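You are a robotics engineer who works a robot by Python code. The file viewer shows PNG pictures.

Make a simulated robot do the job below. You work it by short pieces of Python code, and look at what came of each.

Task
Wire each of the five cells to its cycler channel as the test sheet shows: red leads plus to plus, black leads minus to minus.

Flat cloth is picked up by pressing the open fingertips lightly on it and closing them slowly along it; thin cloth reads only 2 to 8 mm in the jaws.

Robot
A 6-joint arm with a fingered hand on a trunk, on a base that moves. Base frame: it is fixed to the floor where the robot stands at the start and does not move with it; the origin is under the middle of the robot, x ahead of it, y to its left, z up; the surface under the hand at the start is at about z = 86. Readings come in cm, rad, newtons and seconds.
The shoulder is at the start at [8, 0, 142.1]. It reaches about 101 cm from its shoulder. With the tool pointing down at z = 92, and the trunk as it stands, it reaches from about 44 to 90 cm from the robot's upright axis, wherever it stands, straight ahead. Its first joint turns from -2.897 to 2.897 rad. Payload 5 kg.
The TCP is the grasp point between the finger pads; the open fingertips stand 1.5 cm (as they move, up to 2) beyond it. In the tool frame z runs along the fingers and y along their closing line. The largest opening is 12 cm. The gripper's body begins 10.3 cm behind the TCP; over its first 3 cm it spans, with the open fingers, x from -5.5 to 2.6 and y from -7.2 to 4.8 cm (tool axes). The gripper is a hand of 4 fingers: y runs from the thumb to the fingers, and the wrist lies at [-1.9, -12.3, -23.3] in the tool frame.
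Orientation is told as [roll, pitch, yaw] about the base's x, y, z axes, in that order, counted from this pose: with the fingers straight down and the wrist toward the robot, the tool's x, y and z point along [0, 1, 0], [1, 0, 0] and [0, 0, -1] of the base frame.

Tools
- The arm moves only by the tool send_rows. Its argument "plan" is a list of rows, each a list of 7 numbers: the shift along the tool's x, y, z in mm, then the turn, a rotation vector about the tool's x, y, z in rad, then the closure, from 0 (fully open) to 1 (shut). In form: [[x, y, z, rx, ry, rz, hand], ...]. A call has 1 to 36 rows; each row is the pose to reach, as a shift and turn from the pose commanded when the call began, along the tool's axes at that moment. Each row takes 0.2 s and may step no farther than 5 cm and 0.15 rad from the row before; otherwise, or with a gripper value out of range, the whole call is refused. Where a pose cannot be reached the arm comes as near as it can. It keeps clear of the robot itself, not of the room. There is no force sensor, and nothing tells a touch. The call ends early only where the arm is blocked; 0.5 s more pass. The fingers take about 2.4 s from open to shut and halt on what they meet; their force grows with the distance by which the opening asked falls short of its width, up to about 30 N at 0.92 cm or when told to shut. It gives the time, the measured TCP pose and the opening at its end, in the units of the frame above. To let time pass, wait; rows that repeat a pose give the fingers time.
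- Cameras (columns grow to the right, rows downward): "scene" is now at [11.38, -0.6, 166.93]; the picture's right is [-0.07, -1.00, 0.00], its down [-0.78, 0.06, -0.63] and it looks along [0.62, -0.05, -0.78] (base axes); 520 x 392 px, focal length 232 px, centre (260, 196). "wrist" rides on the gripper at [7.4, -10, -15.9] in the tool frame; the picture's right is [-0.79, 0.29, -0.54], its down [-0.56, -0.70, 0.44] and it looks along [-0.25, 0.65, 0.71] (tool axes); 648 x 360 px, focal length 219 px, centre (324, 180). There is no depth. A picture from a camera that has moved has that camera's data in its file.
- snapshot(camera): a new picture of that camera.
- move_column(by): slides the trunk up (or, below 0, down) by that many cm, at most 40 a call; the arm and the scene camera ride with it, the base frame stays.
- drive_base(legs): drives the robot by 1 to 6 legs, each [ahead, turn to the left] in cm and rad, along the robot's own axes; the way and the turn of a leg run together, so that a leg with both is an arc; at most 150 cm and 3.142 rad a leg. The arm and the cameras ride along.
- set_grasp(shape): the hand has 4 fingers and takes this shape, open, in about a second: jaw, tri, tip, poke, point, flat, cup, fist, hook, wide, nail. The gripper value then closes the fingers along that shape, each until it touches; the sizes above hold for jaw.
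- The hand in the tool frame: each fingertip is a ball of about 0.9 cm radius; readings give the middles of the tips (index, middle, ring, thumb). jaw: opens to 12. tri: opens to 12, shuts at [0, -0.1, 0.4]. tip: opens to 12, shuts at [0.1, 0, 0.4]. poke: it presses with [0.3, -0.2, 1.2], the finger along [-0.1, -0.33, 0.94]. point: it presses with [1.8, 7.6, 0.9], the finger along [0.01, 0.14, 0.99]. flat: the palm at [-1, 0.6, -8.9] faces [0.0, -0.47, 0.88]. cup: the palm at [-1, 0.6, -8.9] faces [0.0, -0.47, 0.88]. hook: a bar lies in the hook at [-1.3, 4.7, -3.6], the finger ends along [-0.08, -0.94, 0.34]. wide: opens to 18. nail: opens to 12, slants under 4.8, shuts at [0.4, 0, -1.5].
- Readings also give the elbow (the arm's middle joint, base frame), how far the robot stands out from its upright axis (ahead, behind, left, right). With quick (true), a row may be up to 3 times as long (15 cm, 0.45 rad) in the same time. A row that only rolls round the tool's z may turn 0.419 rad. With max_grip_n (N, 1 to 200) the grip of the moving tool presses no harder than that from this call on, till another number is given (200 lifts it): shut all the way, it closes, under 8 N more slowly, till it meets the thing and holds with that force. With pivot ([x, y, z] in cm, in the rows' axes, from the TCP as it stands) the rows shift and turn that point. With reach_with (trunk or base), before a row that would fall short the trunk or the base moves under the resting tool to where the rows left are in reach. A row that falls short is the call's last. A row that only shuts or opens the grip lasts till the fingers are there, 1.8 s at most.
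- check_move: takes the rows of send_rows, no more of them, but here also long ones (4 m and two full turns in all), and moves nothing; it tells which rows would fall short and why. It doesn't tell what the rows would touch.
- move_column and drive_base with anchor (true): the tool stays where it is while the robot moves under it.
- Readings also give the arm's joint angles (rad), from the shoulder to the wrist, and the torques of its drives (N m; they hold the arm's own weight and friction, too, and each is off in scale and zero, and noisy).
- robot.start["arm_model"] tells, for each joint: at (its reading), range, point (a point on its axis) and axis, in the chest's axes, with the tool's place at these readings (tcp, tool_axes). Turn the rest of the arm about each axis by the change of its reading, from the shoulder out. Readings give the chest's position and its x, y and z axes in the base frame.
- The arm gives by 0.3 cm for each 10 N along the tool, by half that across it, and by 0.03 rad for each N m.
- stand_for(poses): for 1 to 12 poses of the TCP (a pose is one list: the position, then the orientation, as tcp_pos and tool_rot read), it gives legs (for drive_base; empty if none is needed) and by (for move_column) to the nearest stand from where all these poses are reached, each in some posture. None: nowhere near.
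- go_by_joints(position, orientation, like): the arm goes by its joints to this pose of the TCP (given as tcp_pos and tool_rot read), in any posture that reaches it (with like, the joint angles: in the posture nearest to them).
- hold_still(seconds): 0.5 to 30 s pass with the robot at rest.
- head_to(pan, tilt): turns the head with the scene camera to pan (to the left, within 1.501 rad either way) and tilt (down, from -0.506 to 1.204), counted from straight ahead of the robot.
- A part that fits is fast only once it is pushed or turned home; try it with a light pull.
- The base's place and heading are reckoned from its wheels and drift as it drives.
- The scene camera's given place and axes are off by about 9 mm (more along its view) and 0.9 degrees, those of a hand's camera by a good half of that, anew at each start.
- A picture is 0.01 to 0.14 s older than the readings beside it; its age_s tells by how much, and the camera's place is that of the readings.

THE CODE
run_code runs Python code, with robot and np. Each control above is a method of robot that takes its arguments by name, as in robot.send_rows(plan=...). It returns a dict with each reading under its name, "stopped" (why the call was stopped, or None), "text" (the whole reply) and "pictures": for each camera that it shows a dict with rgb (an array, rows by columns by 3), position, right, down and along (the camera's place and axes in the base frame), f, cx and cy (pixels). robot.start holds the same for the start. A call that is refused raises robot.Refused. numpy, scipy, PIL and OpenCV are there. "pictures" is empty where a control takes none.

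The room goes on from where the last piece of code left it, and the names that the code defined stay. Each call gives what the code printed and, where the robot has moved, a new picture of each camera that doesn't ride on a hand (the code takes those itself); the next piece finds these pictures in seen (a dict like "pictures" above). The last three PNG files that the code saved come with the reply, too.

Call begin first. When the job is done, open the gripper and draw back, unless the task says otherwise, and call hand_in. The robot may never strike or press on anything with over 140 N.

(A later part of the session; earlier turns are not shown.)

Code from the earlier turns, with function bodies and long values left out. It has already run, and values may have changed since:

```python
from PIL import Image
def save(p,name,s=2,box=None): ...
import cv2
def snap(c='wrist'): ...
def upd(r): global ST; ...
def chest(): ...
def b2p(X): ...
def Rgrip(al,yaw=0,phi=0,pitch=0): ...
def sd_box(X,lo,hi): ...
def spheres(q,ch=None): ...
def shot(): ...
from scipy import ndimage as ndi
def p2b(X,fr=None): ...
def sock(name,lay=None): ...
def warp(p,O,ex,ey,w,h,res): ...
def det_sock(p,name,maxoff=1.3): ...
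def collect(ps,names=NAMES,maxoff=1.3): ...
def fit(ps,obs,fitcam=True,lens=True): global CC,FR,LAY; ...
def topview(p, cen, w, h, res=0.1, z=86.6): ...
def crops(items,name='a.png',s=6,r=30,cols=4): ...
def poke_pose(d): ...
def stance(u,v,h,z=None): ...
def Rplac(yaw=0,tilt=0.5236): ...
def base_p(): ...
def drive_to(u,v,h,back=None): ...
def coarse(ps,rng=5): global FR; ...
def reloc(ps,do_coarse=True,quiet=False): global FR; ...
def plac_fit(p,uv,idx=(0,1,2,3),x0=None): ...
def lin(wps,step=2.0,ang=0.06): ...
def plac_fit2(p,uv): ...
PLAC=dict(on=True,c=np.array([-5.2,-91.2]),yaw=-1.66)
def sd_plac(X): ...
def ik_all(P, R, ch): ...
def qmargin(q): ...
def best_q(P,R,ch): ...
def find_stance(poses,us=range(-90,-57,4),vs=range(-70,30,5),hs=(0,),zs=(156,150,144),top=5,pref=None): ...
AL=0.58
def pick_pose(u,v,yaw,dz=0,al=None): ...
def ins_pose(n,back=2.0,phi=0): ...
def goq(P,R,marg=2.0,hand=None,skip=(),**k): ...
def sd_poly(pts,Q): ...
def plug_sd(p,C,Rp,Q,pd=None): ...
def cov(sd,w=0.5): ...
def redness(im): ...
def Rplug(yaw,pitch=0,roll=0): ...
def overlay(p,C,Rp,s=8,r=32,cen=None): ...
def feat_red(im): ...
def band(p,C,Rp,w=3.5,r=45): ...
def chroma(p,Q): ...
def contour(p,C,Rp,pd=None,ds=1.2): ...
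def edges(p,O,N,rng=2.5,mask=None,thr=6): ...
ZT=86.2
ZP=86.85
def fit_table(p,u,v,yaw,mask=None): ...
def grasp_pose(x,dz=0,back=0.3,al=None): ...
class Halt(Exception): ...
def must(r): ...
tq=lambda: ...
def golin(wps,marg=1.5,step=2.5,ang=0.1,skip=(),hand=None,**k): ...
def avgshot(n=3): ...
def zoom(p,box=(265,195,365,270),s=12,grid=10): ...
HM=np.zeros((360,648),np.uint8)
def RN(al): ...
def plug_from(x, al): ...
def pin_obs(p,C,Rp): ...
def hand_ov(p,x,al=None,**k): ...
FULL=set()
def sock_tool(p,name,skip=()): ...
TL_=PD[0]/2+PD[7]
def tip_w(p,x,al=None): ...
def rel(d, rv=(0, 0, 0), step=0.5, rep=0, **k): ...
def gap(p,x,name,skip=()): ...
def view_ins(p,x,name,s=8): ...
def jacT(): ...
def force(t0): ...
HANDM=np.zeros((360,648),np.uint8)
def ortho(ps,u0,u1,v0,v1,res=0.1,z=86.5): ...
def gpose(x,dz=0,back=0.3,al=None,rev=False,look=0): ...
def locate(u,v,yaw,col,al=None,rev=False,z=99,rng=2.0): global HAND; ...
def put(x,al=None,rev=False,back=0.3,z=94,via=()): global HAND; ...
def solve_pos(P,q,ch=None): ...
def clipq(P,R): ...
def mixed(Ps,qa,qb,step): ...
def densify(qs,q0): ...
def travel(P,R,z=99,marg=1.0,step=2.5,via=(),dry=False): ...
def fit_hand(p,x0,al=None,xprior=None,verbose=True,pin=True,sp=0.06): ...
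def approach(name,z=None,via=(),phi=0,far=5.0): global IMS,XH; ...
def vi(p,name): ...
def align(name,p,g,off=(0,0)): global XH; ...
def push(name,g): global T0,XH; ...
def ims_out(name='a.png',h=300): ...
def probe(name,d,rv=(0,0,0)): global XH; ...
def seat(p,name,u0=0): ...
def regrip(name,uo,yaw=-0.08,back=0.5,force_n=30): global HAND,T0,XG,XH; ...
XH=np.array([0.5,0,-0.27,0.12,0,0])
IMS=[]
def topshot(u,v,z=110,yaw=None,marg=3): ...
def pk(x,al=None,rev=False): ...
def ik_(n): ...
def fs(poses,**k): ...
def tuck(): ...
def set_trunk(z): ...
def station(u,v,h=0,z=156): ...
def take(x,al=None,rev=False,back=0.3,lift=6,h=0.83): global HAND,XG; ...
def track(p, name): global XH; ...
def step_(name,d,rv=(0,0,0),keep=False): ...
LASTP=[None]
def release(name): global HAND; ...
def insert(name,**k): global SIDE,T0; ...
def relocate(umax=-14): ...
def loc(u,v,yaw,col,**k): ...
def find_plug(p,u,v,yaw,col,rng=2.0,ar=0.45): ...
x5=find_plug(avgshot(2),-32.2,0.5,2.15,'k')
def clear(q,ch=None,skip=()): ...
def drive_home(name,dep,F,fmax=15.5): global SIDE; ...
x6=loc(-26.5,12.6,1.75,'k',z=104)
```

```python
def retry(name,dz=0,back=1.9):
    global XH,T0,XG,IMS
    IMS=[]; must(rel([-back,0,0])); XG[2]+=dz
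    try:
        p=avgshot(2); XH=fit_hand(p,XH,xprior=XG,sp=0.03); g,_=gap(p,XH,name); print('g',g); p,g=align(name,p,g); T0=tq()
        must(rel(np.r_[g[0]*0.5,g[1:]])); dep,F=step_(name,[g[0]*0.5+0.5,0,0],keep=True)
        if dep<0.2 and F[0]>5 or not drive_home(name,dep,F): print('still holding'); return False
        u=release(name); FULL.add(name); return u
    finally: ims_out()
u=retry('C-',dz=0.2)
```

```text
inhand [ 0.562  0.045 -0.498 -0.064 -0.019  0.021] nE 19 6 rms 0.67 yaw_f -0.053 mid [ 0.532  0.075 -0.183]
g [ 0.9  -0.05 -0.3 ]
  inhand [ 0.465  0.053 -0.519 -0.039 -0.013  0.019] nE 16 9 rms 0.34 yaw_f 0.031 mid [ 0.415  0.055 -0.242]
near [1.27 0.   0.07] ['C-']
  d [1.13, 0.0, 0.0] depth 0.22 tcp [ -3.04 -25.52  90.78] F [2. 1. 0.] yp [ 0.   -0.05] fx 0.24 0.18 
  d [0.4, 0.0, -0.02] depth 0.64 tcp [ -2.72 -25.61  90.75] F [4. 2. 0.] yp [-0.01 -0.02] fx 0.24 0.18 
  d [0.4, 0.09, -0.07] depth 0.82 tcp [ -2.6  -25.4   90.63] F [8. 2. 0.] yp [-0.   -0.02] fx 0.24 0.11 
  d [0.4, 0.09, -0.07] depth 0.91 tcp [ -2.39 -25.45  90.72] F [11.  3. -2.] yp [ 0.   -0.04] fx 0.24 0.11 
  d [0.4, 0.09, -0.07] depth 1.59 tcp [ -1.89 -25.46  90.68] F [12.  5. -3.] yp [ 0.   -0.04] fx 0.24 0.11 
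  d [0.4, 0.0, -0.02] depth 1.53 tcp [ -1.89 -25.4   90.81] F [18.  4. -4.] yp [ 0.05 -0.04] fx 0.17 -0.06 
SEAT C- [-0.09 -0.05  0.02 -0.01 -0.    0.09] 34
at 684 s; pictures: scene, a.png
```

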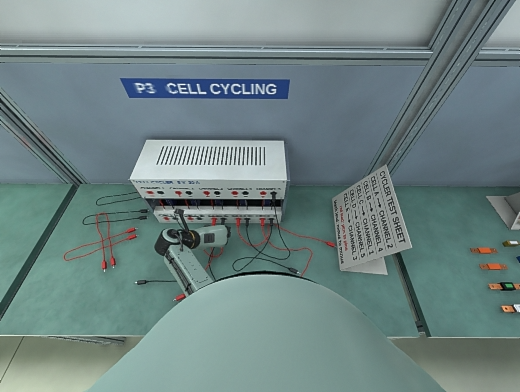

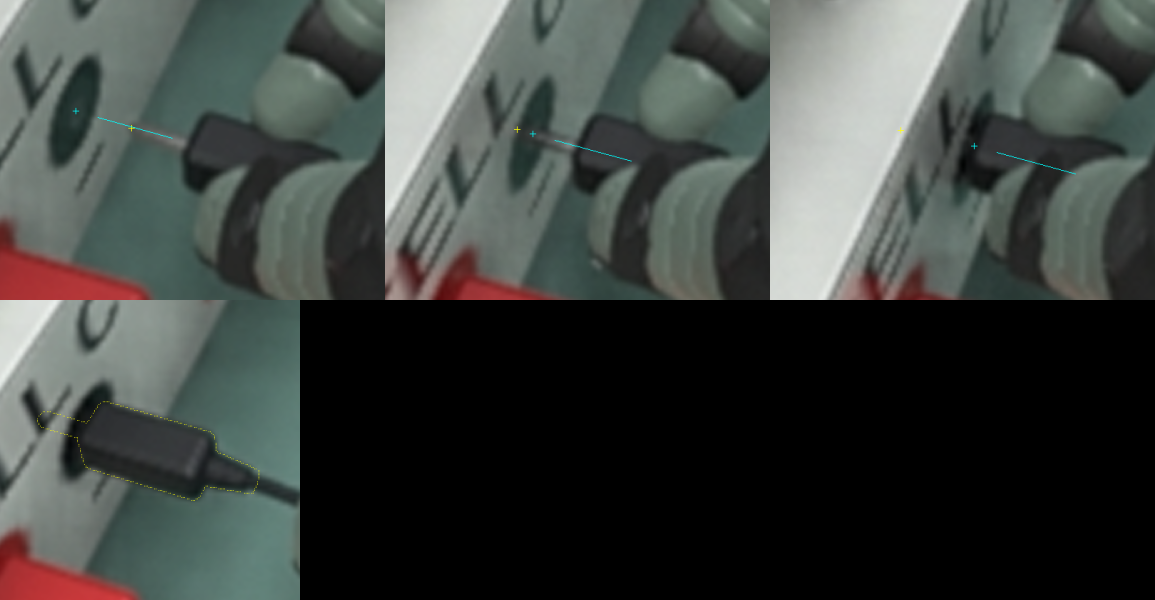

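```python
_take=take
def take(*a,**k):
    p=_take(*a,**k); XG[2]=0.4*XG[2]-0.31; return p
_fit=fit_hand
def fit_hand(*a,**k): k.setdefault('sp',0.04); return _fit(*a,**k)
rel([-7,3,6],step=2.5)
must(upd(robot.drive_base(legs=[[-13,0]]))); relocate(-18); print(base_p())
M=[topshot(-18,-66,108),topshot(-28,-56,106),topshot(-24,-36,108),topshot(-28,-12,106)]
Image.fromarray(ortho(M,-48,4,-85,20,0.08)).save('a.png')
```

```text
coarse 22.3 [ 0.34  0.47 -0.01]
reloc n 26 rms 0.05 dFR [0.172, -0.155, 0.001]
[-76.47 -42.08  -0.  ]
at 705 s; pictures: scene, a.png
```

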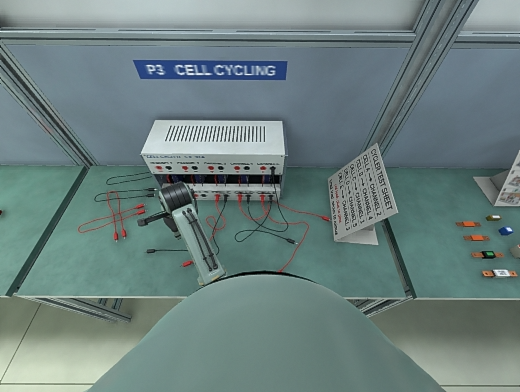

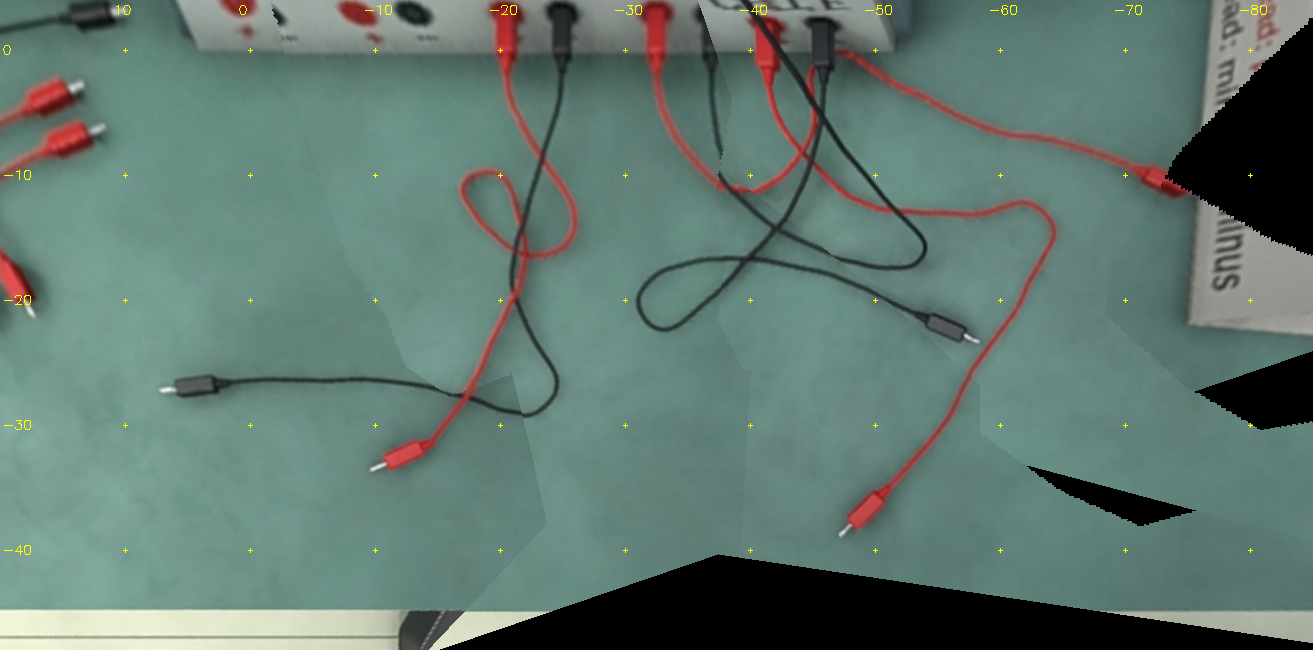

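```python
def chk(*poses):
    for P,R in poses:
        q=best_q(P,R,chest())
        print('out of reach' if q is None else (q[[0,1,3,4,5,6]],round(qmargin(q),2),{k:v for k,v in clear(q).items() if v[0]<6 and k!='table'}))
xr=[-10.4,-73.4,-1.9]
chk(gpose(xr,0,0,-0.25,True),gpose(xr,4.5,0,-0.25,True,look=0),gpose(xr,4.5,0,-0.25,True,look=2))
for y in (-0.6,-0.3): chk(gpose([-19,-68,y],0,0,-0.25,True),gpose([-19,-68,y],5,0,-0.25,True),*pk([-19,-68,y]))
chk(*ik_('5+'),*ik_('3-'),*ik_('3+')); chk(*pk([-37,-49,2.35])); chk(*pk([-22,-55.5,-1.95],0.2,True))
```

```text
(array([ 0.46,  0.43,  0.95, -0.18, -0.71, -0.12]), np.float64(1.5), {'plac': (1.0, 'tip')})
(array([ 0.46,  0.4 ,  1.14, -0.15, -0.86, -0.16]), np.float64(1.97), {'plac': (3.3, 'tip')})
(array([ 0.5 ,  0.41,  1.12, -0.12, -0.85, -0.21]), np.float64(1.93), {'plac': (1.6, 'tip')})
(array([ 0.71,  0.39,  1.02,  0.7 , -1.32, -1.92]), np.float64(1.68), {'plac': (4.1, 'fing')})
(array([ 0.71,  0.36,  1.22,  0.68, -1.44, -1.81]), np.float64(2.17), {})
(array([ 0.17,  0.21,  1.14, -0.87, -1.28,  2.44]), np.float64(1.97), {'plac': (4.4, 'fing')})
(array([ 0.11,  0.05,  1.47, -0.84, -1.43,  2.34]), np.float64(2.29), {})
(array([ 0.72,  0.53,  0.79,  0.69, -1.44, -2.21]), np.float64(1.1), {'plac': (3.7, 'fing')})
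(array([ 0.72,  0.47,  1.03,  0.68, -1.58, -2.09]), np.float64(1.7), {})
(array([ 0.25,  0.08,  1.3 , -0.82, -1.02,  2.13]), np.float64(2.38), {'plac': (3.7, 'fing')})
(array([ 0.24, -0.07,  1.61, -0.76, -1.13,  2.02]), np.float64(1.37), {})
(array([-0.21,  0.41,  1.5 , -0.75, -1.51,  1.87]), np.float64(1.99), {'cycler': (0.9, 'tip'), 'leads': (2.5, 'fing')})
(array([-0.24,  0.25,  1.75, -0.76, -1.59,  1.83]), np.float64(1.67), {'leads': (4.0, 'tip')})
(array([-0.51,  0.57,  1.23, -0.83, -1.63,  2.14]), np.float64(1.49), {'cycler': (0.9, 'tip')})
(array([-0.57,  0.41,  1.49, -0.86, -1.75,  2.1 ]), np.float64(1.02), {})
(array([-0.56,  0.63,  1.12, -0.84, -1.64,  2.22]), np.float64(1.45), {'cycler': (0.9, 'tip')})
(array([-0.63,  0.47,  1.4 , -0.86, -1.77,  2.17]), np.float64(0.94), {})
(array([ 0.67,  0.15,  1.22,  0.73, -1.79, -1.24]), np.float64(0.85), {})
(array([ 0.68,  0.26,  1.21,  0.74, -1.87, -1.19]), np.float64(0.53), {})
(array([ 0.43, -0.04,  1.57,  0.24, -0.89, -0.07]), np.float64(1.58), {})
(array([ 0.59, -0.04,  1.69,  0.33, -1.06, -0.21]), np.float64(1.6), {})
at 705 s; pictures: none, as the robot has not moved
```

```python
HAND=0.83; travel(*gpose(xr,9,0,-0.25,True,look=2.5),z=104); p=avgshot(2); save(p,'w.png',1.5)
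x7=find_plug(p,*xr,'r'); Image.fromarray(overlay(p,p2b([x7[0],x7[1],ZP]),Rplug(x7[2]),s=5,r=50)).save('c.png')
```

```text
plug [-10.56 -73.01  -2.02] score 1.52 edges 49 0.1
at 713 s; pictures: scene, w.png, c.png
```

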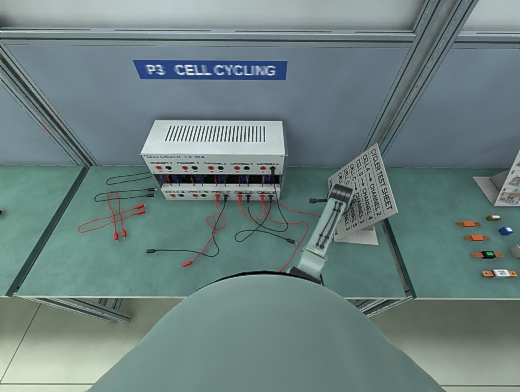

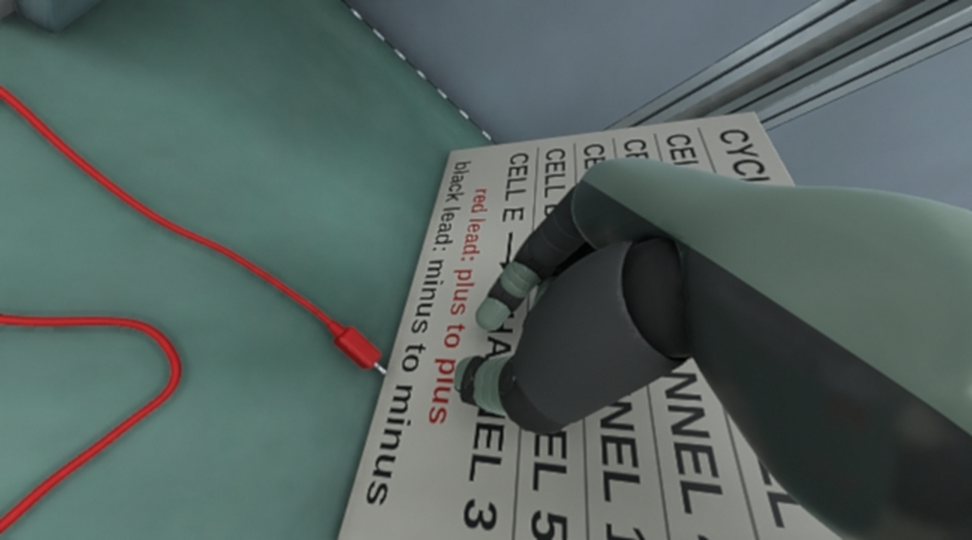

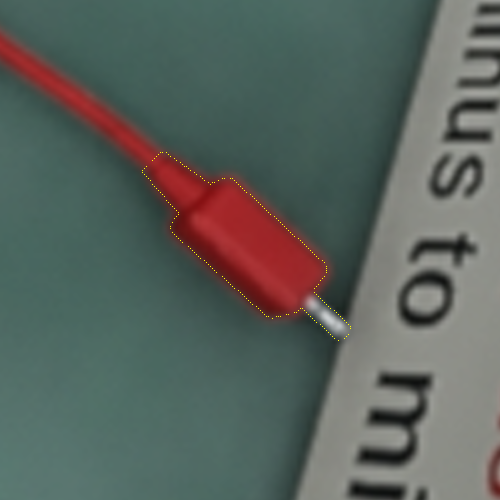

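```python
take(x7,al=-0.25,rev=True,back=0.6,lift=3)
put([-19,-68,-0.45],al=-0.25,rev=True,back=0.6,z=92,via=[gpose([-13,-69,-1.6],5,0.6,-0.25,True)])
x7=loc(-19,-68,-0.45,'r',z=98); take(x7)
u=insert('5+',z=104,via=[[-24,-58,106],[-20,-44,110]])
```

```text
gap 0.83 0.8 XG [ 0.22  0.05 -1.07] [0.19, 1.3, 0.55] [0.08, -1.45, 0.37]
plug [-19.35 -68.38  -0.84] score 1.42 edges 47 0.13
gap 0.7 0.73 XG [ 0.67  0.03 -0.74] [0.35, 1.16, 0.4] [0.1, -1.54, 0.41]
  inhand [ 0.55   0.186 -0.549  0.01  -0.    -0.008] nE 17 4 rms 0.3 yaw_f 0.042 mid [ 0.452  0.28  -0.206]
far [ 5.12 -0.13 -0.19] ['4-', '5+']
  inhand [ 0.789  0.066 -0.526  0.011 -0.004  0.03 ] nE 19 0 rms 0.59 yaw_f 0.042 mid [ 0.452  0.28  -0.206]
near [1.06 0.21 0.26] ['4-', '5+']
  inhand [ 0.607  0.046 -0.53   0.007 -0.004  0.026] nE 19 0 rms 0.63 yaw_f 0.042 mid [ 0.452  0.28  -0.206]
near [ 1.08 -0.09 -0.07]
  d [1.04, 0.0, 0.0] depth 0.32 tcp [ -3.25 -43.28 110.25] F [-0.  2.  2.] yp [0.04 0.01] fx 0.19 0.12 
  d [0.4, 0.0, -0.02] depth 0.66 tcp [ -2.78 -43.27 110.26] F [2. 1. 1.] yp [0.04 0.01] fx 0.18 0.1 
  d [0.4, 0.0, -0.02] depth 0.68 tcp [ -2.84 -43.33 110.36] F [ 8.  1. -1.] yp [0.05 0.01] fx 0.18 0.04 
  d [0.4, 0.09, -0.07] depth 1.58 tcp [ -2.3  -43.05 110.19] F [ 8.  1. -1.] yp [ 0.02 -0.04] fx 0.18 0.04 
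  d [0.4, 0.0, -0.02] depth 1.59 tcp [ -2.11 -43.33 110.26] F [14. -1. -4.] yp [ 0.05 -0.01] fx 0.18 0.04 
  d [0.4, 0.0, -0.02] depth 1.56 tcp [ -1.96 -43.17 110.31] F [18.  0. -2.] yp [ 0.06 -0.02] fx 0.18 -0.12 
SEAT 5+ [-0.12 -0.01  0.   -0.01 -0.01  0.05] 31
at 771 s; pictures: scene, c.png, b.png, a.png
```

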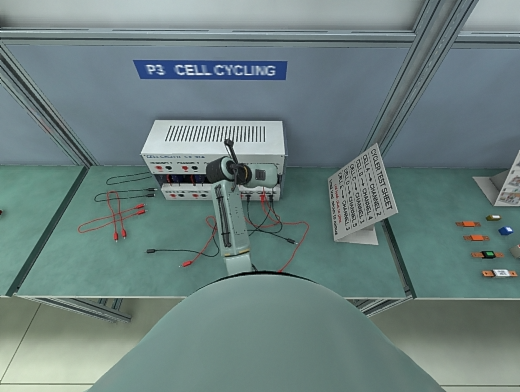

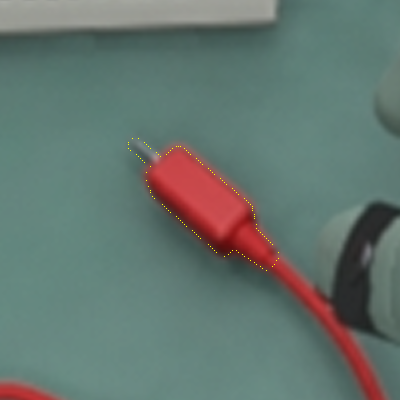

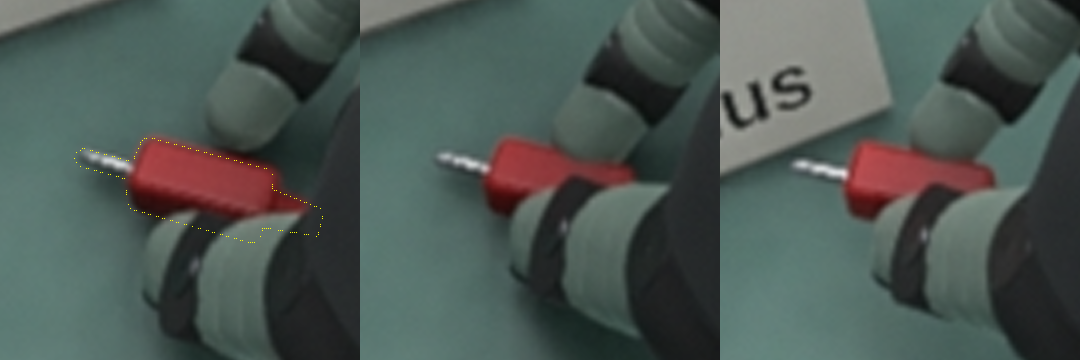

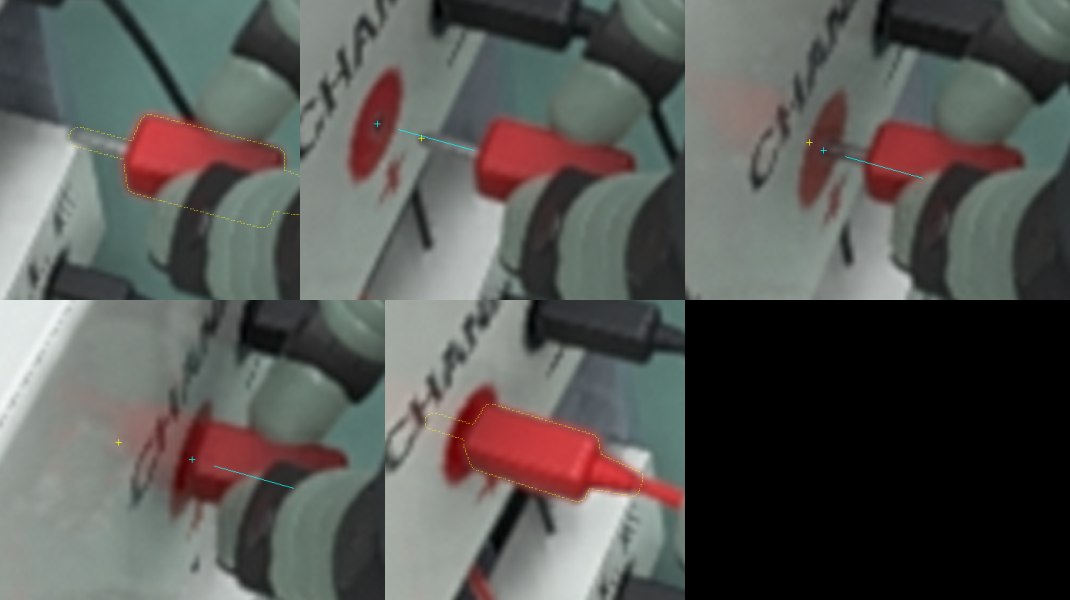

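```python
rel([-9,0,1],step=2.5)
M=[topshot(-24,-64,108),topshot(-29,-54,106),topshot(-26,-36,108)]
Image.fromarray(ortho(M,-48,4,-75,0,0.075)).save('a.png')
```

```text
at 782 s; pictures: scene, a.png
```

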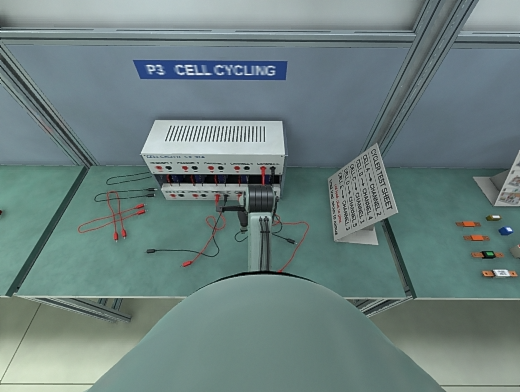

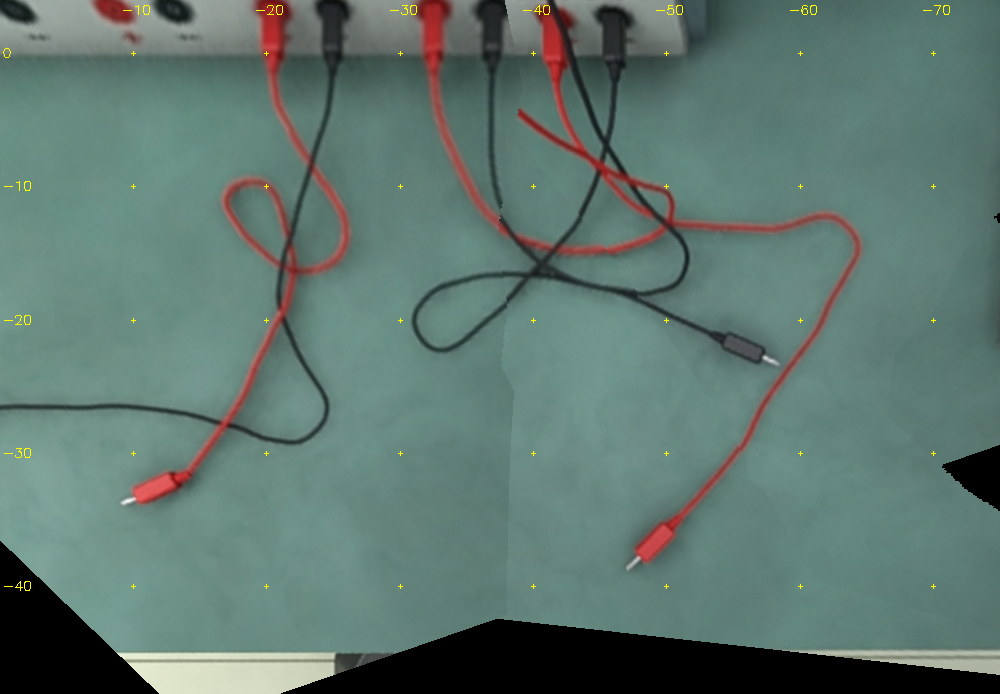

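```python
def reorient(x,col,to,al=0.2,via=(),z=100,look=5.5,dz=4.5,lift=4.5):
    global HAND
    HAND=0.83; travel(*gpose(x,dz,0,al,True,look=look),z=z); p=avgshot(2); x=find_plug(p,*x,col)
    take(x,al=al,rev=True,back=0.3,lift=lift); put(to,al=al,rev=True,z=92,via=[gpose(v,5,0.3,al,True) for v in via])
chk(gpose([-26,-51,-0.35],0,0.3,0.2,True),gpose([-26,-51,-0.35],5,0.3,0.2,True),*pk([-26,-51,-0.5]))
reorient([-22.1,-55.6,-2.0],'k',[-26,-51,-0.35])
x8=loc(-26,-51,-0.5,'k',z=98); take(x8)
u=insert('3-',z=104,via=[[-26,-40,104],[-20,-26,109]])
```

```text
(array([ 0.47,  0.32,  1.11,  0.62, -1.69, -1.64]), np.float64(1.27), {})
(array([ 0.47,  0.3 ,  1.29,  0.64, -1.82, -1.54]), np.float64(0.75), {})
(array([-0.25, -0.01,  1.42, -0.83, -1.55,  2.6 ]), np.float64(1.59), {})
(array([-0.36, -0.13,  1.67, -0.82, -1.72,  2.57]), np.float64(0.96), {})
plug [-22.1  -55.86  -1.99] score 1.25 edges 54 0.21
gap 0.65 0.78 XG [ 0.17  0.07 -0.71] [0.16, 1.22, 0.57] [0.17, -1.52, 0.4]
plug [-25.74 -52.94  -0.05] score 0.11 edges 0 9
Traceback (most recent call last):
  File "code90", line 8, in <module>
    x8=loc(-26,-51,-0.5,'k',z=98); take(x8)
  File "code75", line 3, in loc
    x,p=locate(u,v,yaw,col,**k); Image.fromarray(overlay(p,p2b([x[0],x[1],ZP]),Rplug(x[2]),s=4,r=50)).save('c.png'); return x
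        ~~~~~~^^^^^^^^^^^^^^^^^
  File "code58", line 39, in locate
    travel(*gpose(x,4.5,0,al,rev,look=5.5),z=z); p=avgshot(2); x=find_plug(p,*x,col,rng=rng)
                                                                 ~~~~~~~~~^^^^^^^^^^^^^^^^^^
  File "code82", line 19, in find_plug
    Image.fromarray(overlay(p,p2b([x[0],x[1],ZP]),Rplug(x[2]),s=5,r=70)).save('a.png'); raise Halt('plug not found well %s'%best[1])
                                                                                        ^^^^^^^^^^^^^^^^^^^^^^^^^^^^^^^^^^^^^^^^^^^^
Halt: plug not found well [-25.74 -52.94  -0.05]
at 813 s; pictures: scene, b.png, a.png
```

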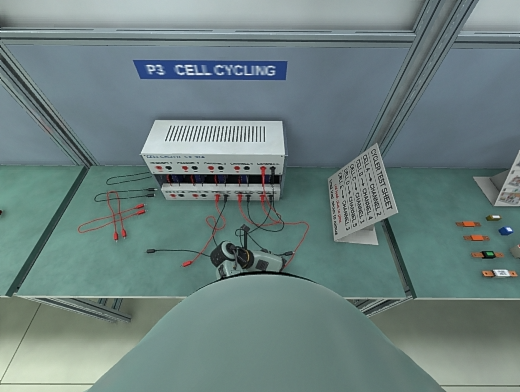

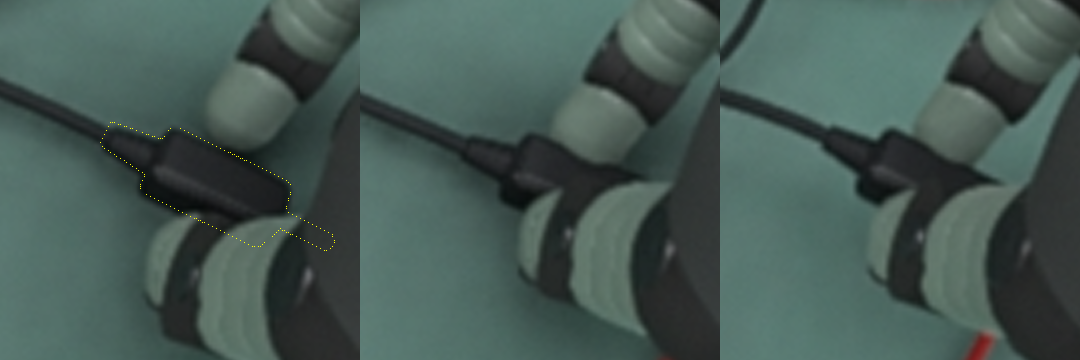

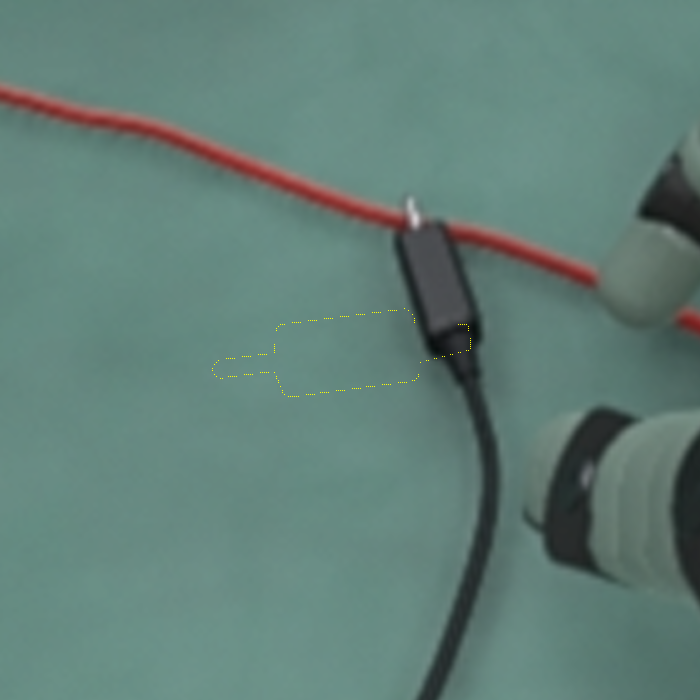

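```python
M=[topshot(-27,-62,104),topshot(-29,-48,104)]
Image.fromarray(ortho(M,-48,0,-70,-15,0.06)).save('a.png')
```

```text
at 823 s; pictures: scene, a.png
```

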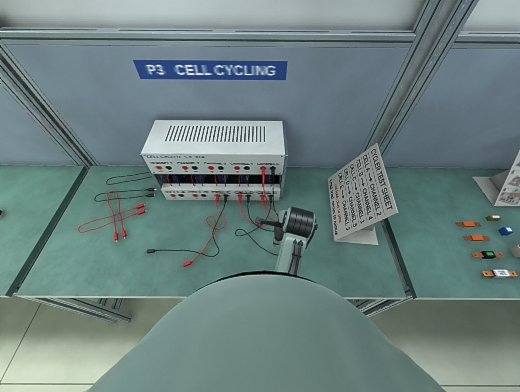

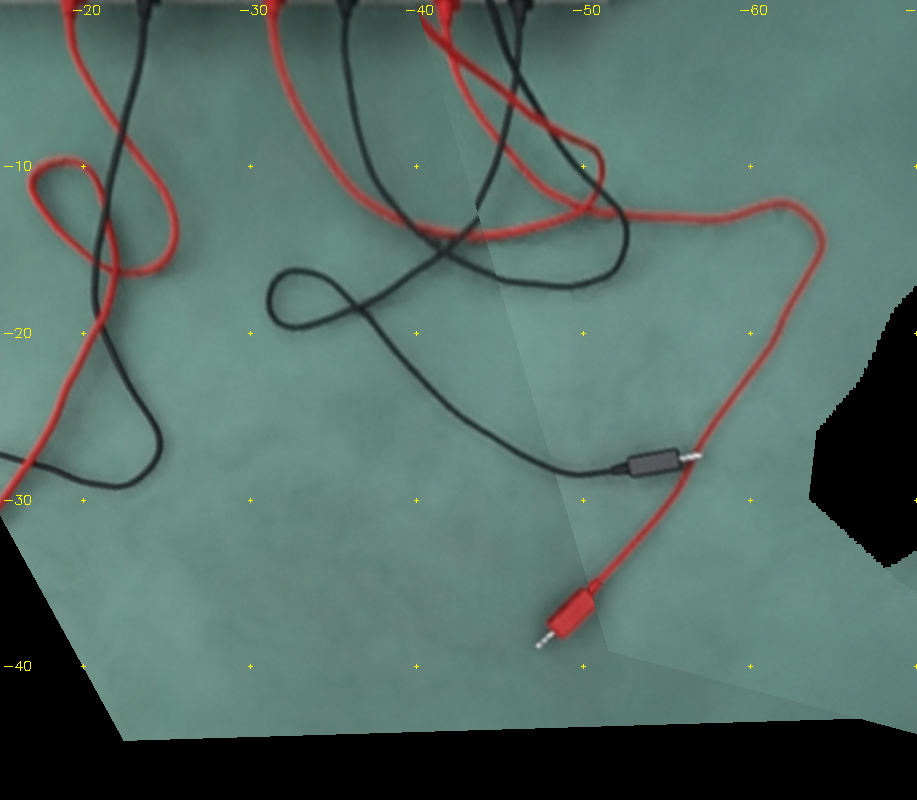

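```python
x9=loc(-36.7,-49.3,2.35,'r',z=98); take(x9)
travel(p2b([-20,-34,106]),Rgrip(AL,0.3),z=102,via=[[-28,-46,104]],step=2); p=shot(); save(p,'w.png',1.5); S=snap('scene'); save(S,'s.png',5,(170,150,350,290))
```

```text
plug [-36.44 -49.22   2.35] score 1.48 edges 48 0.28
gap 0.83 0.86 XG [ 0.74  0.17 -0.52] [0.2, 1.33, 0.46] [0.16, -1.38, 0.24]
at 844 s; pictures: scene, b.png, w.png, s.png
```

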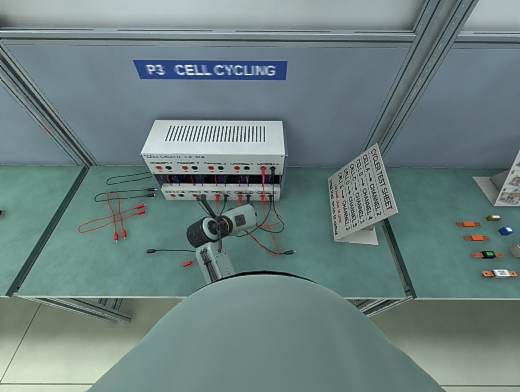

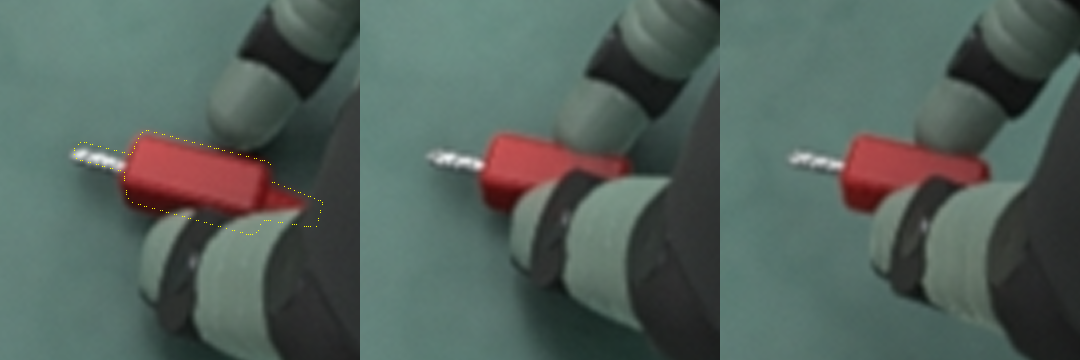

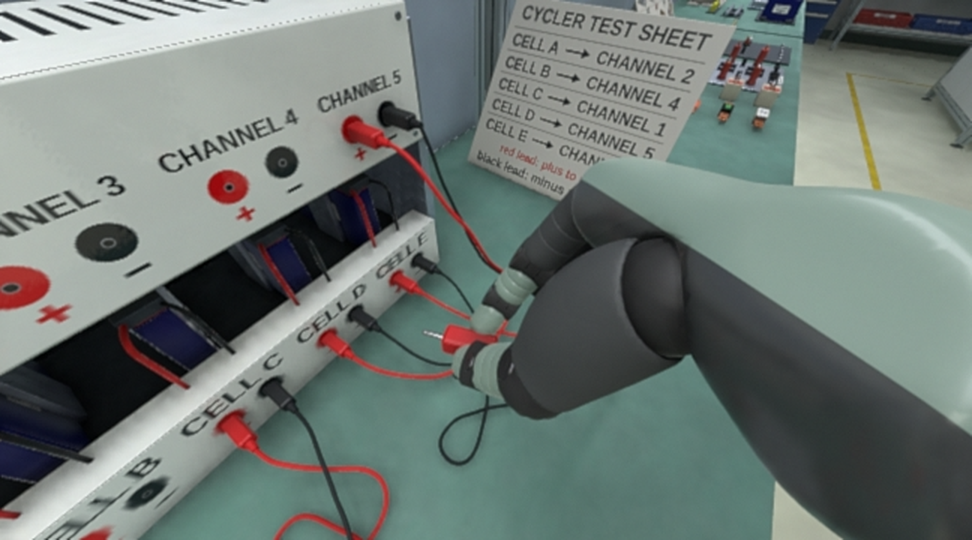

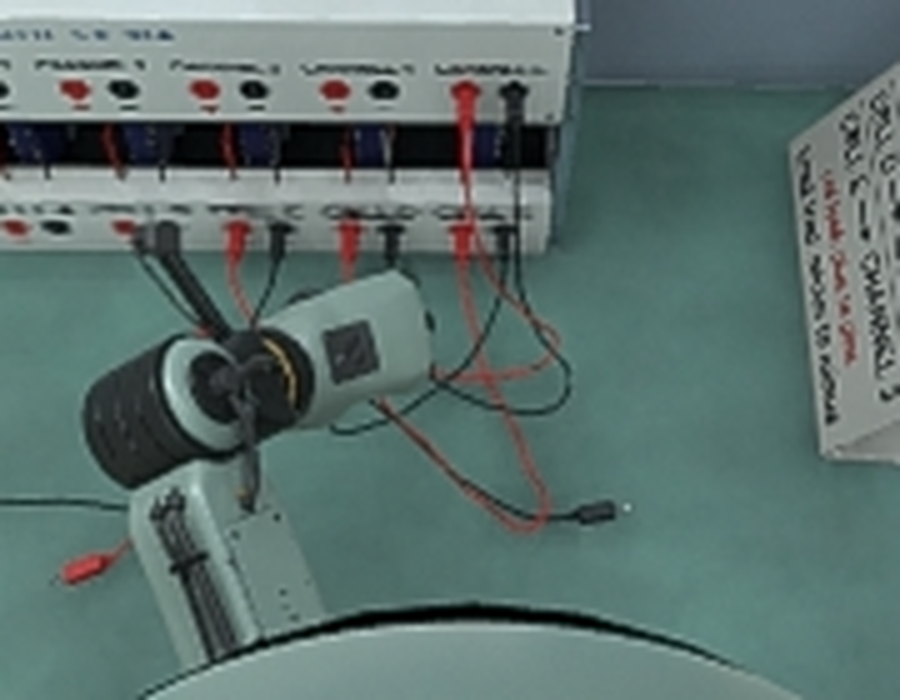

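```python
u=insert('3+',z=106,via=[[-16,-24,109.5]])
```

```text
inhand [ 0.908  0.007 -0.463  0.017  0.021 -0.012] nE 5 0 rms 0.71 yaw_f -0.011 mid [ 0.406  0.125 -0.272]
far [ 4.96 -0.07  0.26] ['2-', '3+', '3-', '4+', '4-', 'B-']
  inhand [ 0.911 -0.044 -0.43  -0.042 -0.015  0.037] nE 22 0 rms 0.46 yaw_f -0.011 mid [ 0.406  0.125 -0.272]
near [ 1.09  0.42 -0.14] ['2-', '3+', '3-', '4+', '4-']
  inhand [ 0.727 -0.097 -0.442 -0.03  -0.006  0.016] nE 20 0 rms 0.57 yaw_f -0.011 mid [ 0.406  0.125 -0.272]
near [ 1.06 -0.1  -0.01]
  d [1.03, 0.0, 0.0] depth 0.29 tcp [ -3.41 -21.41 110.27] F [ 3.  0. -0.] yp [-0.  0.] fx 0.14 0.15 
  d [0.4, 0.09, -0.07] depth 0.61 tcp [ -3.07 -21.42 110.12] F [ 4.  1. -0.] yp [-0.01 -0.  ] fx 0.14 0.2 
  d [0.4, 0.09, -0.07] depth 0.76 tcp [ -2.98 -21.33 110.15] F [ 8.  3. -1.] yp [-0.   -0.01] fx 0.14 0.2 
  d [0.4, 0.09, -0.07] depth 0.89 tcp [ -2.79 -21.41 110.15] F [13.  3. -3.] yp [-0.01 -0.02] fx 0.14 0.2 
  d [0.1, 0.25, 0.0] depth 1.58 tcp [ -2.65 -21.27 110.21] F [13.  4. -3.] yp [ 0.01 -0.02] fx 0.14 0.11 
  d [0.35, -0.1, 0.0] depth 1.55 tcp [ -2.29 -21.35 110.27] F [13.  4. -1.] yp [ 0.03 -0.01] fx 0.14 0.11 
  d [0.35, -0.1, 0.0] depth 1.54 tcp [ -2.3  -21.15 110.29] F [16.  2. -3.] yp [ 0.03 -0.03] fx 0.26 0.04 
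SEAT 3+ [-0.1   0.02 -0.01 -0.01 -0.    0.04] 28
at 865 s; pictures: scene, a.png
```

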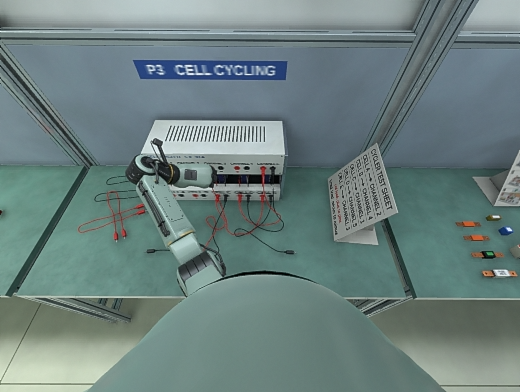

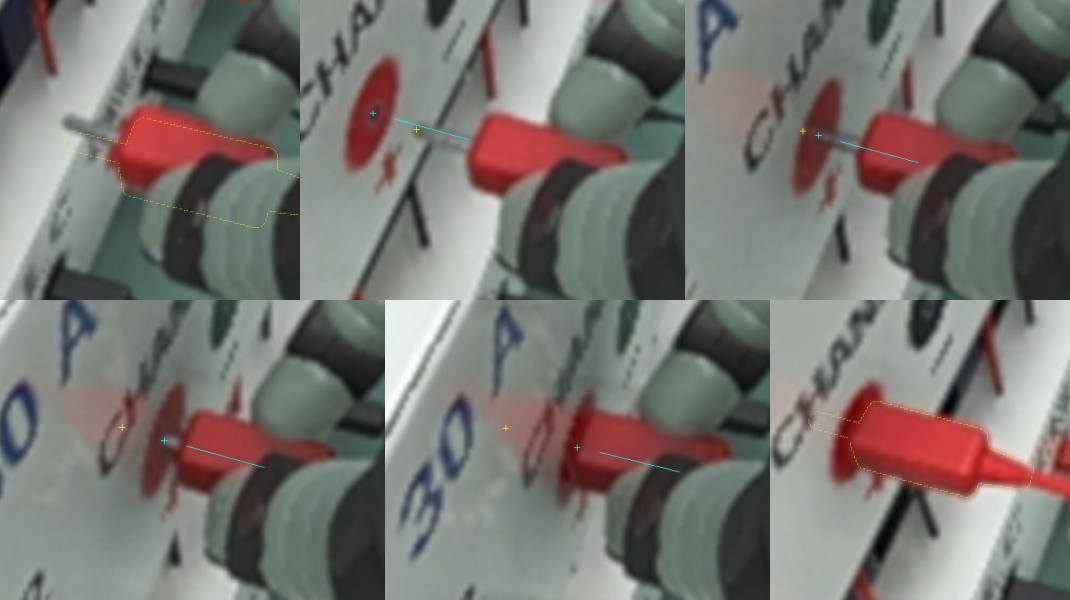

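```python
rel([-9,0,2],step=2.5); p=topshot(-30,-60,104); xk=find_plug(p,-28.5,-54.5,-1.45,'k',rng=4)
print('K1'); fs(pk(xk)+ik_('3-'))
print('R4'); fs(pk([-20,22,3.5])+ik_('B+'),vs=range(-50,30,5))
print('R5'); fs(pk([-7.3,14.3,-1.15])+ik_('A+'),vs=range(-30,60,5),zs=(156,150,144,138))
print('K4'); fs(pk([2.8,12.7,-1.5]),vs=range(-30,80,5),zs=(156,150,144,138))
print('K4 rev'); fs(pk([2.8,12.7,-1.5],-0.2,True)[:1]+pk([16,12,-1.3],-0.2,True)[:1],vs=range(-30,30,5),zs=(156,150,144,138))
```

```text
plug [-27.17 -54.9   -1.62] score 1.12 edges 35 0.22
K1
(np.float64(0.94), -62, 0, 0, 150) [[0.8, 0.5, 0.8, -0.8, -1.6, 2.7], [0.3, 0.2, 2.1, -0.4, -1.5, 1.3]]
(np.float64(0.91), -58, 10, 0, 144) [[1.0, 0.7, 0.7, -0.8, -1.5, 2.5], [0.6, 0.3, 2.1, -0.2, -1.6, 1.1]]
(np.float64(0.88), -58, 5, 0, 150) [[0.9, 0.6, 0.7, -0.8, -1.5, 2.7], [0.5, 0.1, 2.1, -0.3, -1.5, 1.2]]
(np.float64(0.82), -58, 0, 0, 150) [[0.8, 0.4, 1.0, -0.8, -1.6, 2.6], [0.4, 0.1, 2.2, -0.4, -1.5, 1.3]]
R4
(np.float64(0.73), -58, -20, 0, 144) [[-0.6, 0.6, 0.9, 0.8, -1.8, -1.1], [-0.6, 0.1, 1.8, -0.8, -1.7, 2.2]]
(np.float64(0.63), -62, -5, 0, 150) [[-0.4, 0.5, 0.8, 0.7, -1.8, -1.3], [-0.2, 0.0, 1.7, -0.8, -1.3, 2.0]]
(np.float64(0.52), -62, -15, 0, 144) [[-0.5, 0.6, 0.8, 0.8, -1.8, -1.1], [-0.4, 0.1, 1.7, -0.8, -1.6, 2.1]]
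(np.float64(0.52), -58, -15, 0, 150) [[-0.6, 0.6, 0.8, 0.8, -1.7, -1.2], [-0.5, -0.0, 1.7, -0.8, -1.5, 2.2]]
R5
(np.float64(1.14), -62, 55, 0, 150) [[0.4, 0.5, 0.8, -0.8, -1.5, 2.6], [0.8, 0.5, 0.9, -0.1, -0.6, 1.0]]
(np.float64(1.08), -58, 55, 0, 150) [[0.4, 0.4, 1.0, -0.8, -1.6, 2.6], [0.9, 0.4, 1.1, -0.0, -0.7, 0.9]]
(np.float64(0.95), -58, 50, 0, 156) [[0.3, 0.4, 0.8, -0.8, -1.5, 2.8], [0.8, 0.4, 1.0, -0.1, -0.5, 1.0]]
(np.float64(0.82), -58, 45, 0, 156) [[0.2, 0.4, 0.9, -0.8, -1.6, 2.8], [0.8, 0.3, 1.2, -0.2, -0.6, 1.1]]
K4
none
K4 rev
(np.float64(2.54), -58, 10, 0, 144) [[-0.1, 0.1, 1.8, -0.2, -1.2, -0.0]]
(np.float64(2.54), -58, 15, 0, 144) [[0.0, 0.1, 1.8, -0.1, -1.2, -0.1]]
(np.float64(2.5), -58, 5, 0, 144) [[-0.2, 0.1, 1.8, -0.3, -1.3, 0.1]]
(np.float64(2.49), -58, 25, 0, 138) [[0.2, 0.1, 1.9, 0.0, -1.4, -0.4]]
at 872 s; pictures: scene
```

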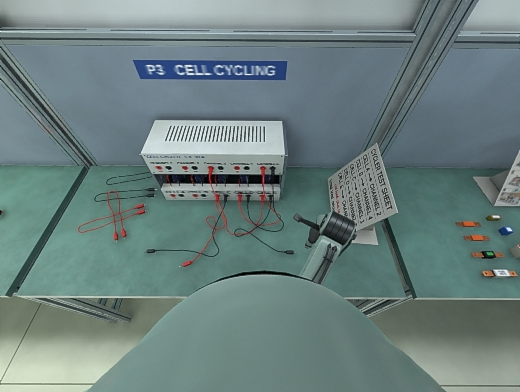

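```python
def fit_multi(p,x0,xprior):
    best=None
    for dx,dy,da in [(0,0,0),(0,0.25,0.05),(0,-0.25,-0.05),(-0.25,0,0),(0.2,-0.15,0),(0,-0.1,-0.15),(0,0.1,0.15)]:
        x=fit_hand(p,x0+[dx,dy,0,da,0,0],xprior=xprior,verbose=False); c,Rt=plug_from(x,AL); P,R=p['tcp']; O,N=contour(p,P+R@c,R@Rt)
        m=HM[np.round(O[:,1]).astype(int),np.round(O[:,0]).astype(int)]==0; O,N=O[m],N[m]
        g=p['rgb'][...,1].astype(np.float32); f=lambda X:ndi.map_coordinates(g,[X[:,1],X[:,0]],order=1)
        sc=np.clip(f(O+N*1.3)-f(O-N*1.3),-10,30).mean()
        if best is None or sc>best[0]+0.3: best=(sc,x)
    print('  inhand',best[1],round(float(best[0]),1)); return best[1]
def approach(name,z=None,via=(),phi=0,far=5.0):
    global XH,IMS
    IMS=[]; S=sock(name); R=Rgrip(AL,0,phi); c,Rt=plug_from(XG,AL); P=p2b(S-[far,0,0])-R@(c+Rt[:,0]*TL_)
    travel(P,R,z=(max(94,S[2]) if z is None else z),via=via,step=2.0)
    p=avgshot(2); XH=fit_multi(p,XG-[0.1,0,0,0,0,0],XG); g,ns=gap(p,XH,name); print('far',g,ns); IMS=[hand_ov(p,XH,s=6,r=35)]
    return p,g
def station(u,v,h=0,z=156):
    set_trunk(156); tuck(); drive_to(u,v,h); relocate(-17); set_trunk(z); print('base',base_p())
station(-62,0,0,150); chk(*pk(xk),gpose(xk,6),*ik_('3-'))
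xk=loc(*xk,'k',z=98)
```

```text
[[0, 1.2422627410762375], [44.500187474088634, 0], [0, -1.239614503791021]] None [-63.39   0.43   0.02]
coarse 24.2 [-1.34  0.03  0.01]
reloc n 20 rms 0.05 dFR [-1.268, 0.696, 0.013]
base [-62.06   0.66   0.01]
(array([ 0.8 ,  0.56,  0.77, -0.82, -1.55,  2.7 ]), np.float64(1.06), {'leads': (3.0, 'fore')})
(array([ 0.73,  0.41,  1.17, -0.82, -1.77,  2.58]), np.float64(0.96), {'leads': (5.5, 'fore')})
(array([ 0.8 ,  0.51,  1.05, -0.83, -1.7 ,  2.54]), np.float64(1.22), {'leads': (3.1, 'fore')})
(array([ 0.35,  0.17,  2.05, -0.43, -1.49,  1.29]), np.float64(2.08), {'cycler': (0.9, 'tip'), 'leads': (2.2, 'fing')})
(array([ 0.42,  0.02,  2.24, -0.38, -1.5 ,  1.22]), np.float64(1.31), {'leads': (4.0, 'tip')})
plug [-27.06 -54.77  -1.62] score 1.18 edges 48 0.17
at 902 s; pictures: scene, c.png
```

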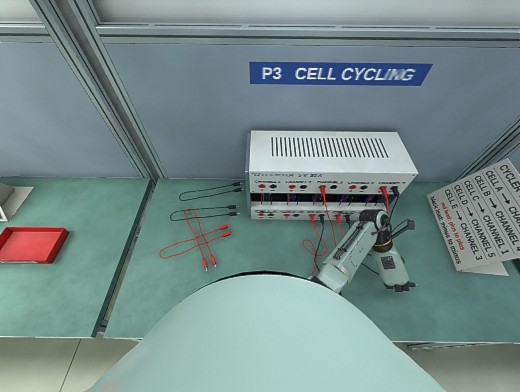

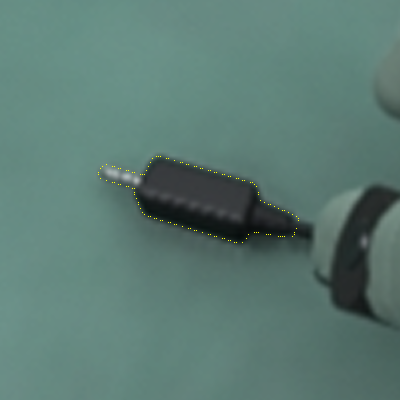

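```python
take(xk)
travel(p2b([-24,-42,108]),Rgrip(AL,-0.4),z=100,via=[[-29,-50,103]],step=2)
u=insert('3-',z=113,via=[[-17,-28,113]])
```

```text
gap 0.81 0.93 XG [ 0.63  0.04 -0.71] [0.17, 1.29, 0.47] [0.29, -1.37, 0.32]
  inhand [ 0.66 -0.1  -0.51 -0.02 -0.01  0.06] 25.5
far [ 5.12  0.31 -0.06] ['3-', '4+', '4-']
  inhand [ 0.714 -0.128 -0.51  -0.041 -0.03   0.05 ] nE 18 0 rms 0.56 yaw_f -0.01 mid [ 0.414  0.055 -0.285]
near [ 1.17 -0.14 -0.17] ['3-', '4+', '4-']
  d [1.08, 0.0, 0.0] depth 0.01 tcp [ -3.25 -25.35 110.07] F [ 7. -3. -1.] yp [0.04 0.  ] fx 0.17 -0.1 
  d [0.4, 0.09, -0.07] depth 0.05 tcp [ -3.21 -25.33 110.08] F [13. -2. -1.] yp [ 0.05 -0.02] fx 0.16 -0.1 
MISS
still holding
at 930 s; pictures: scene, b.png, a.png
```

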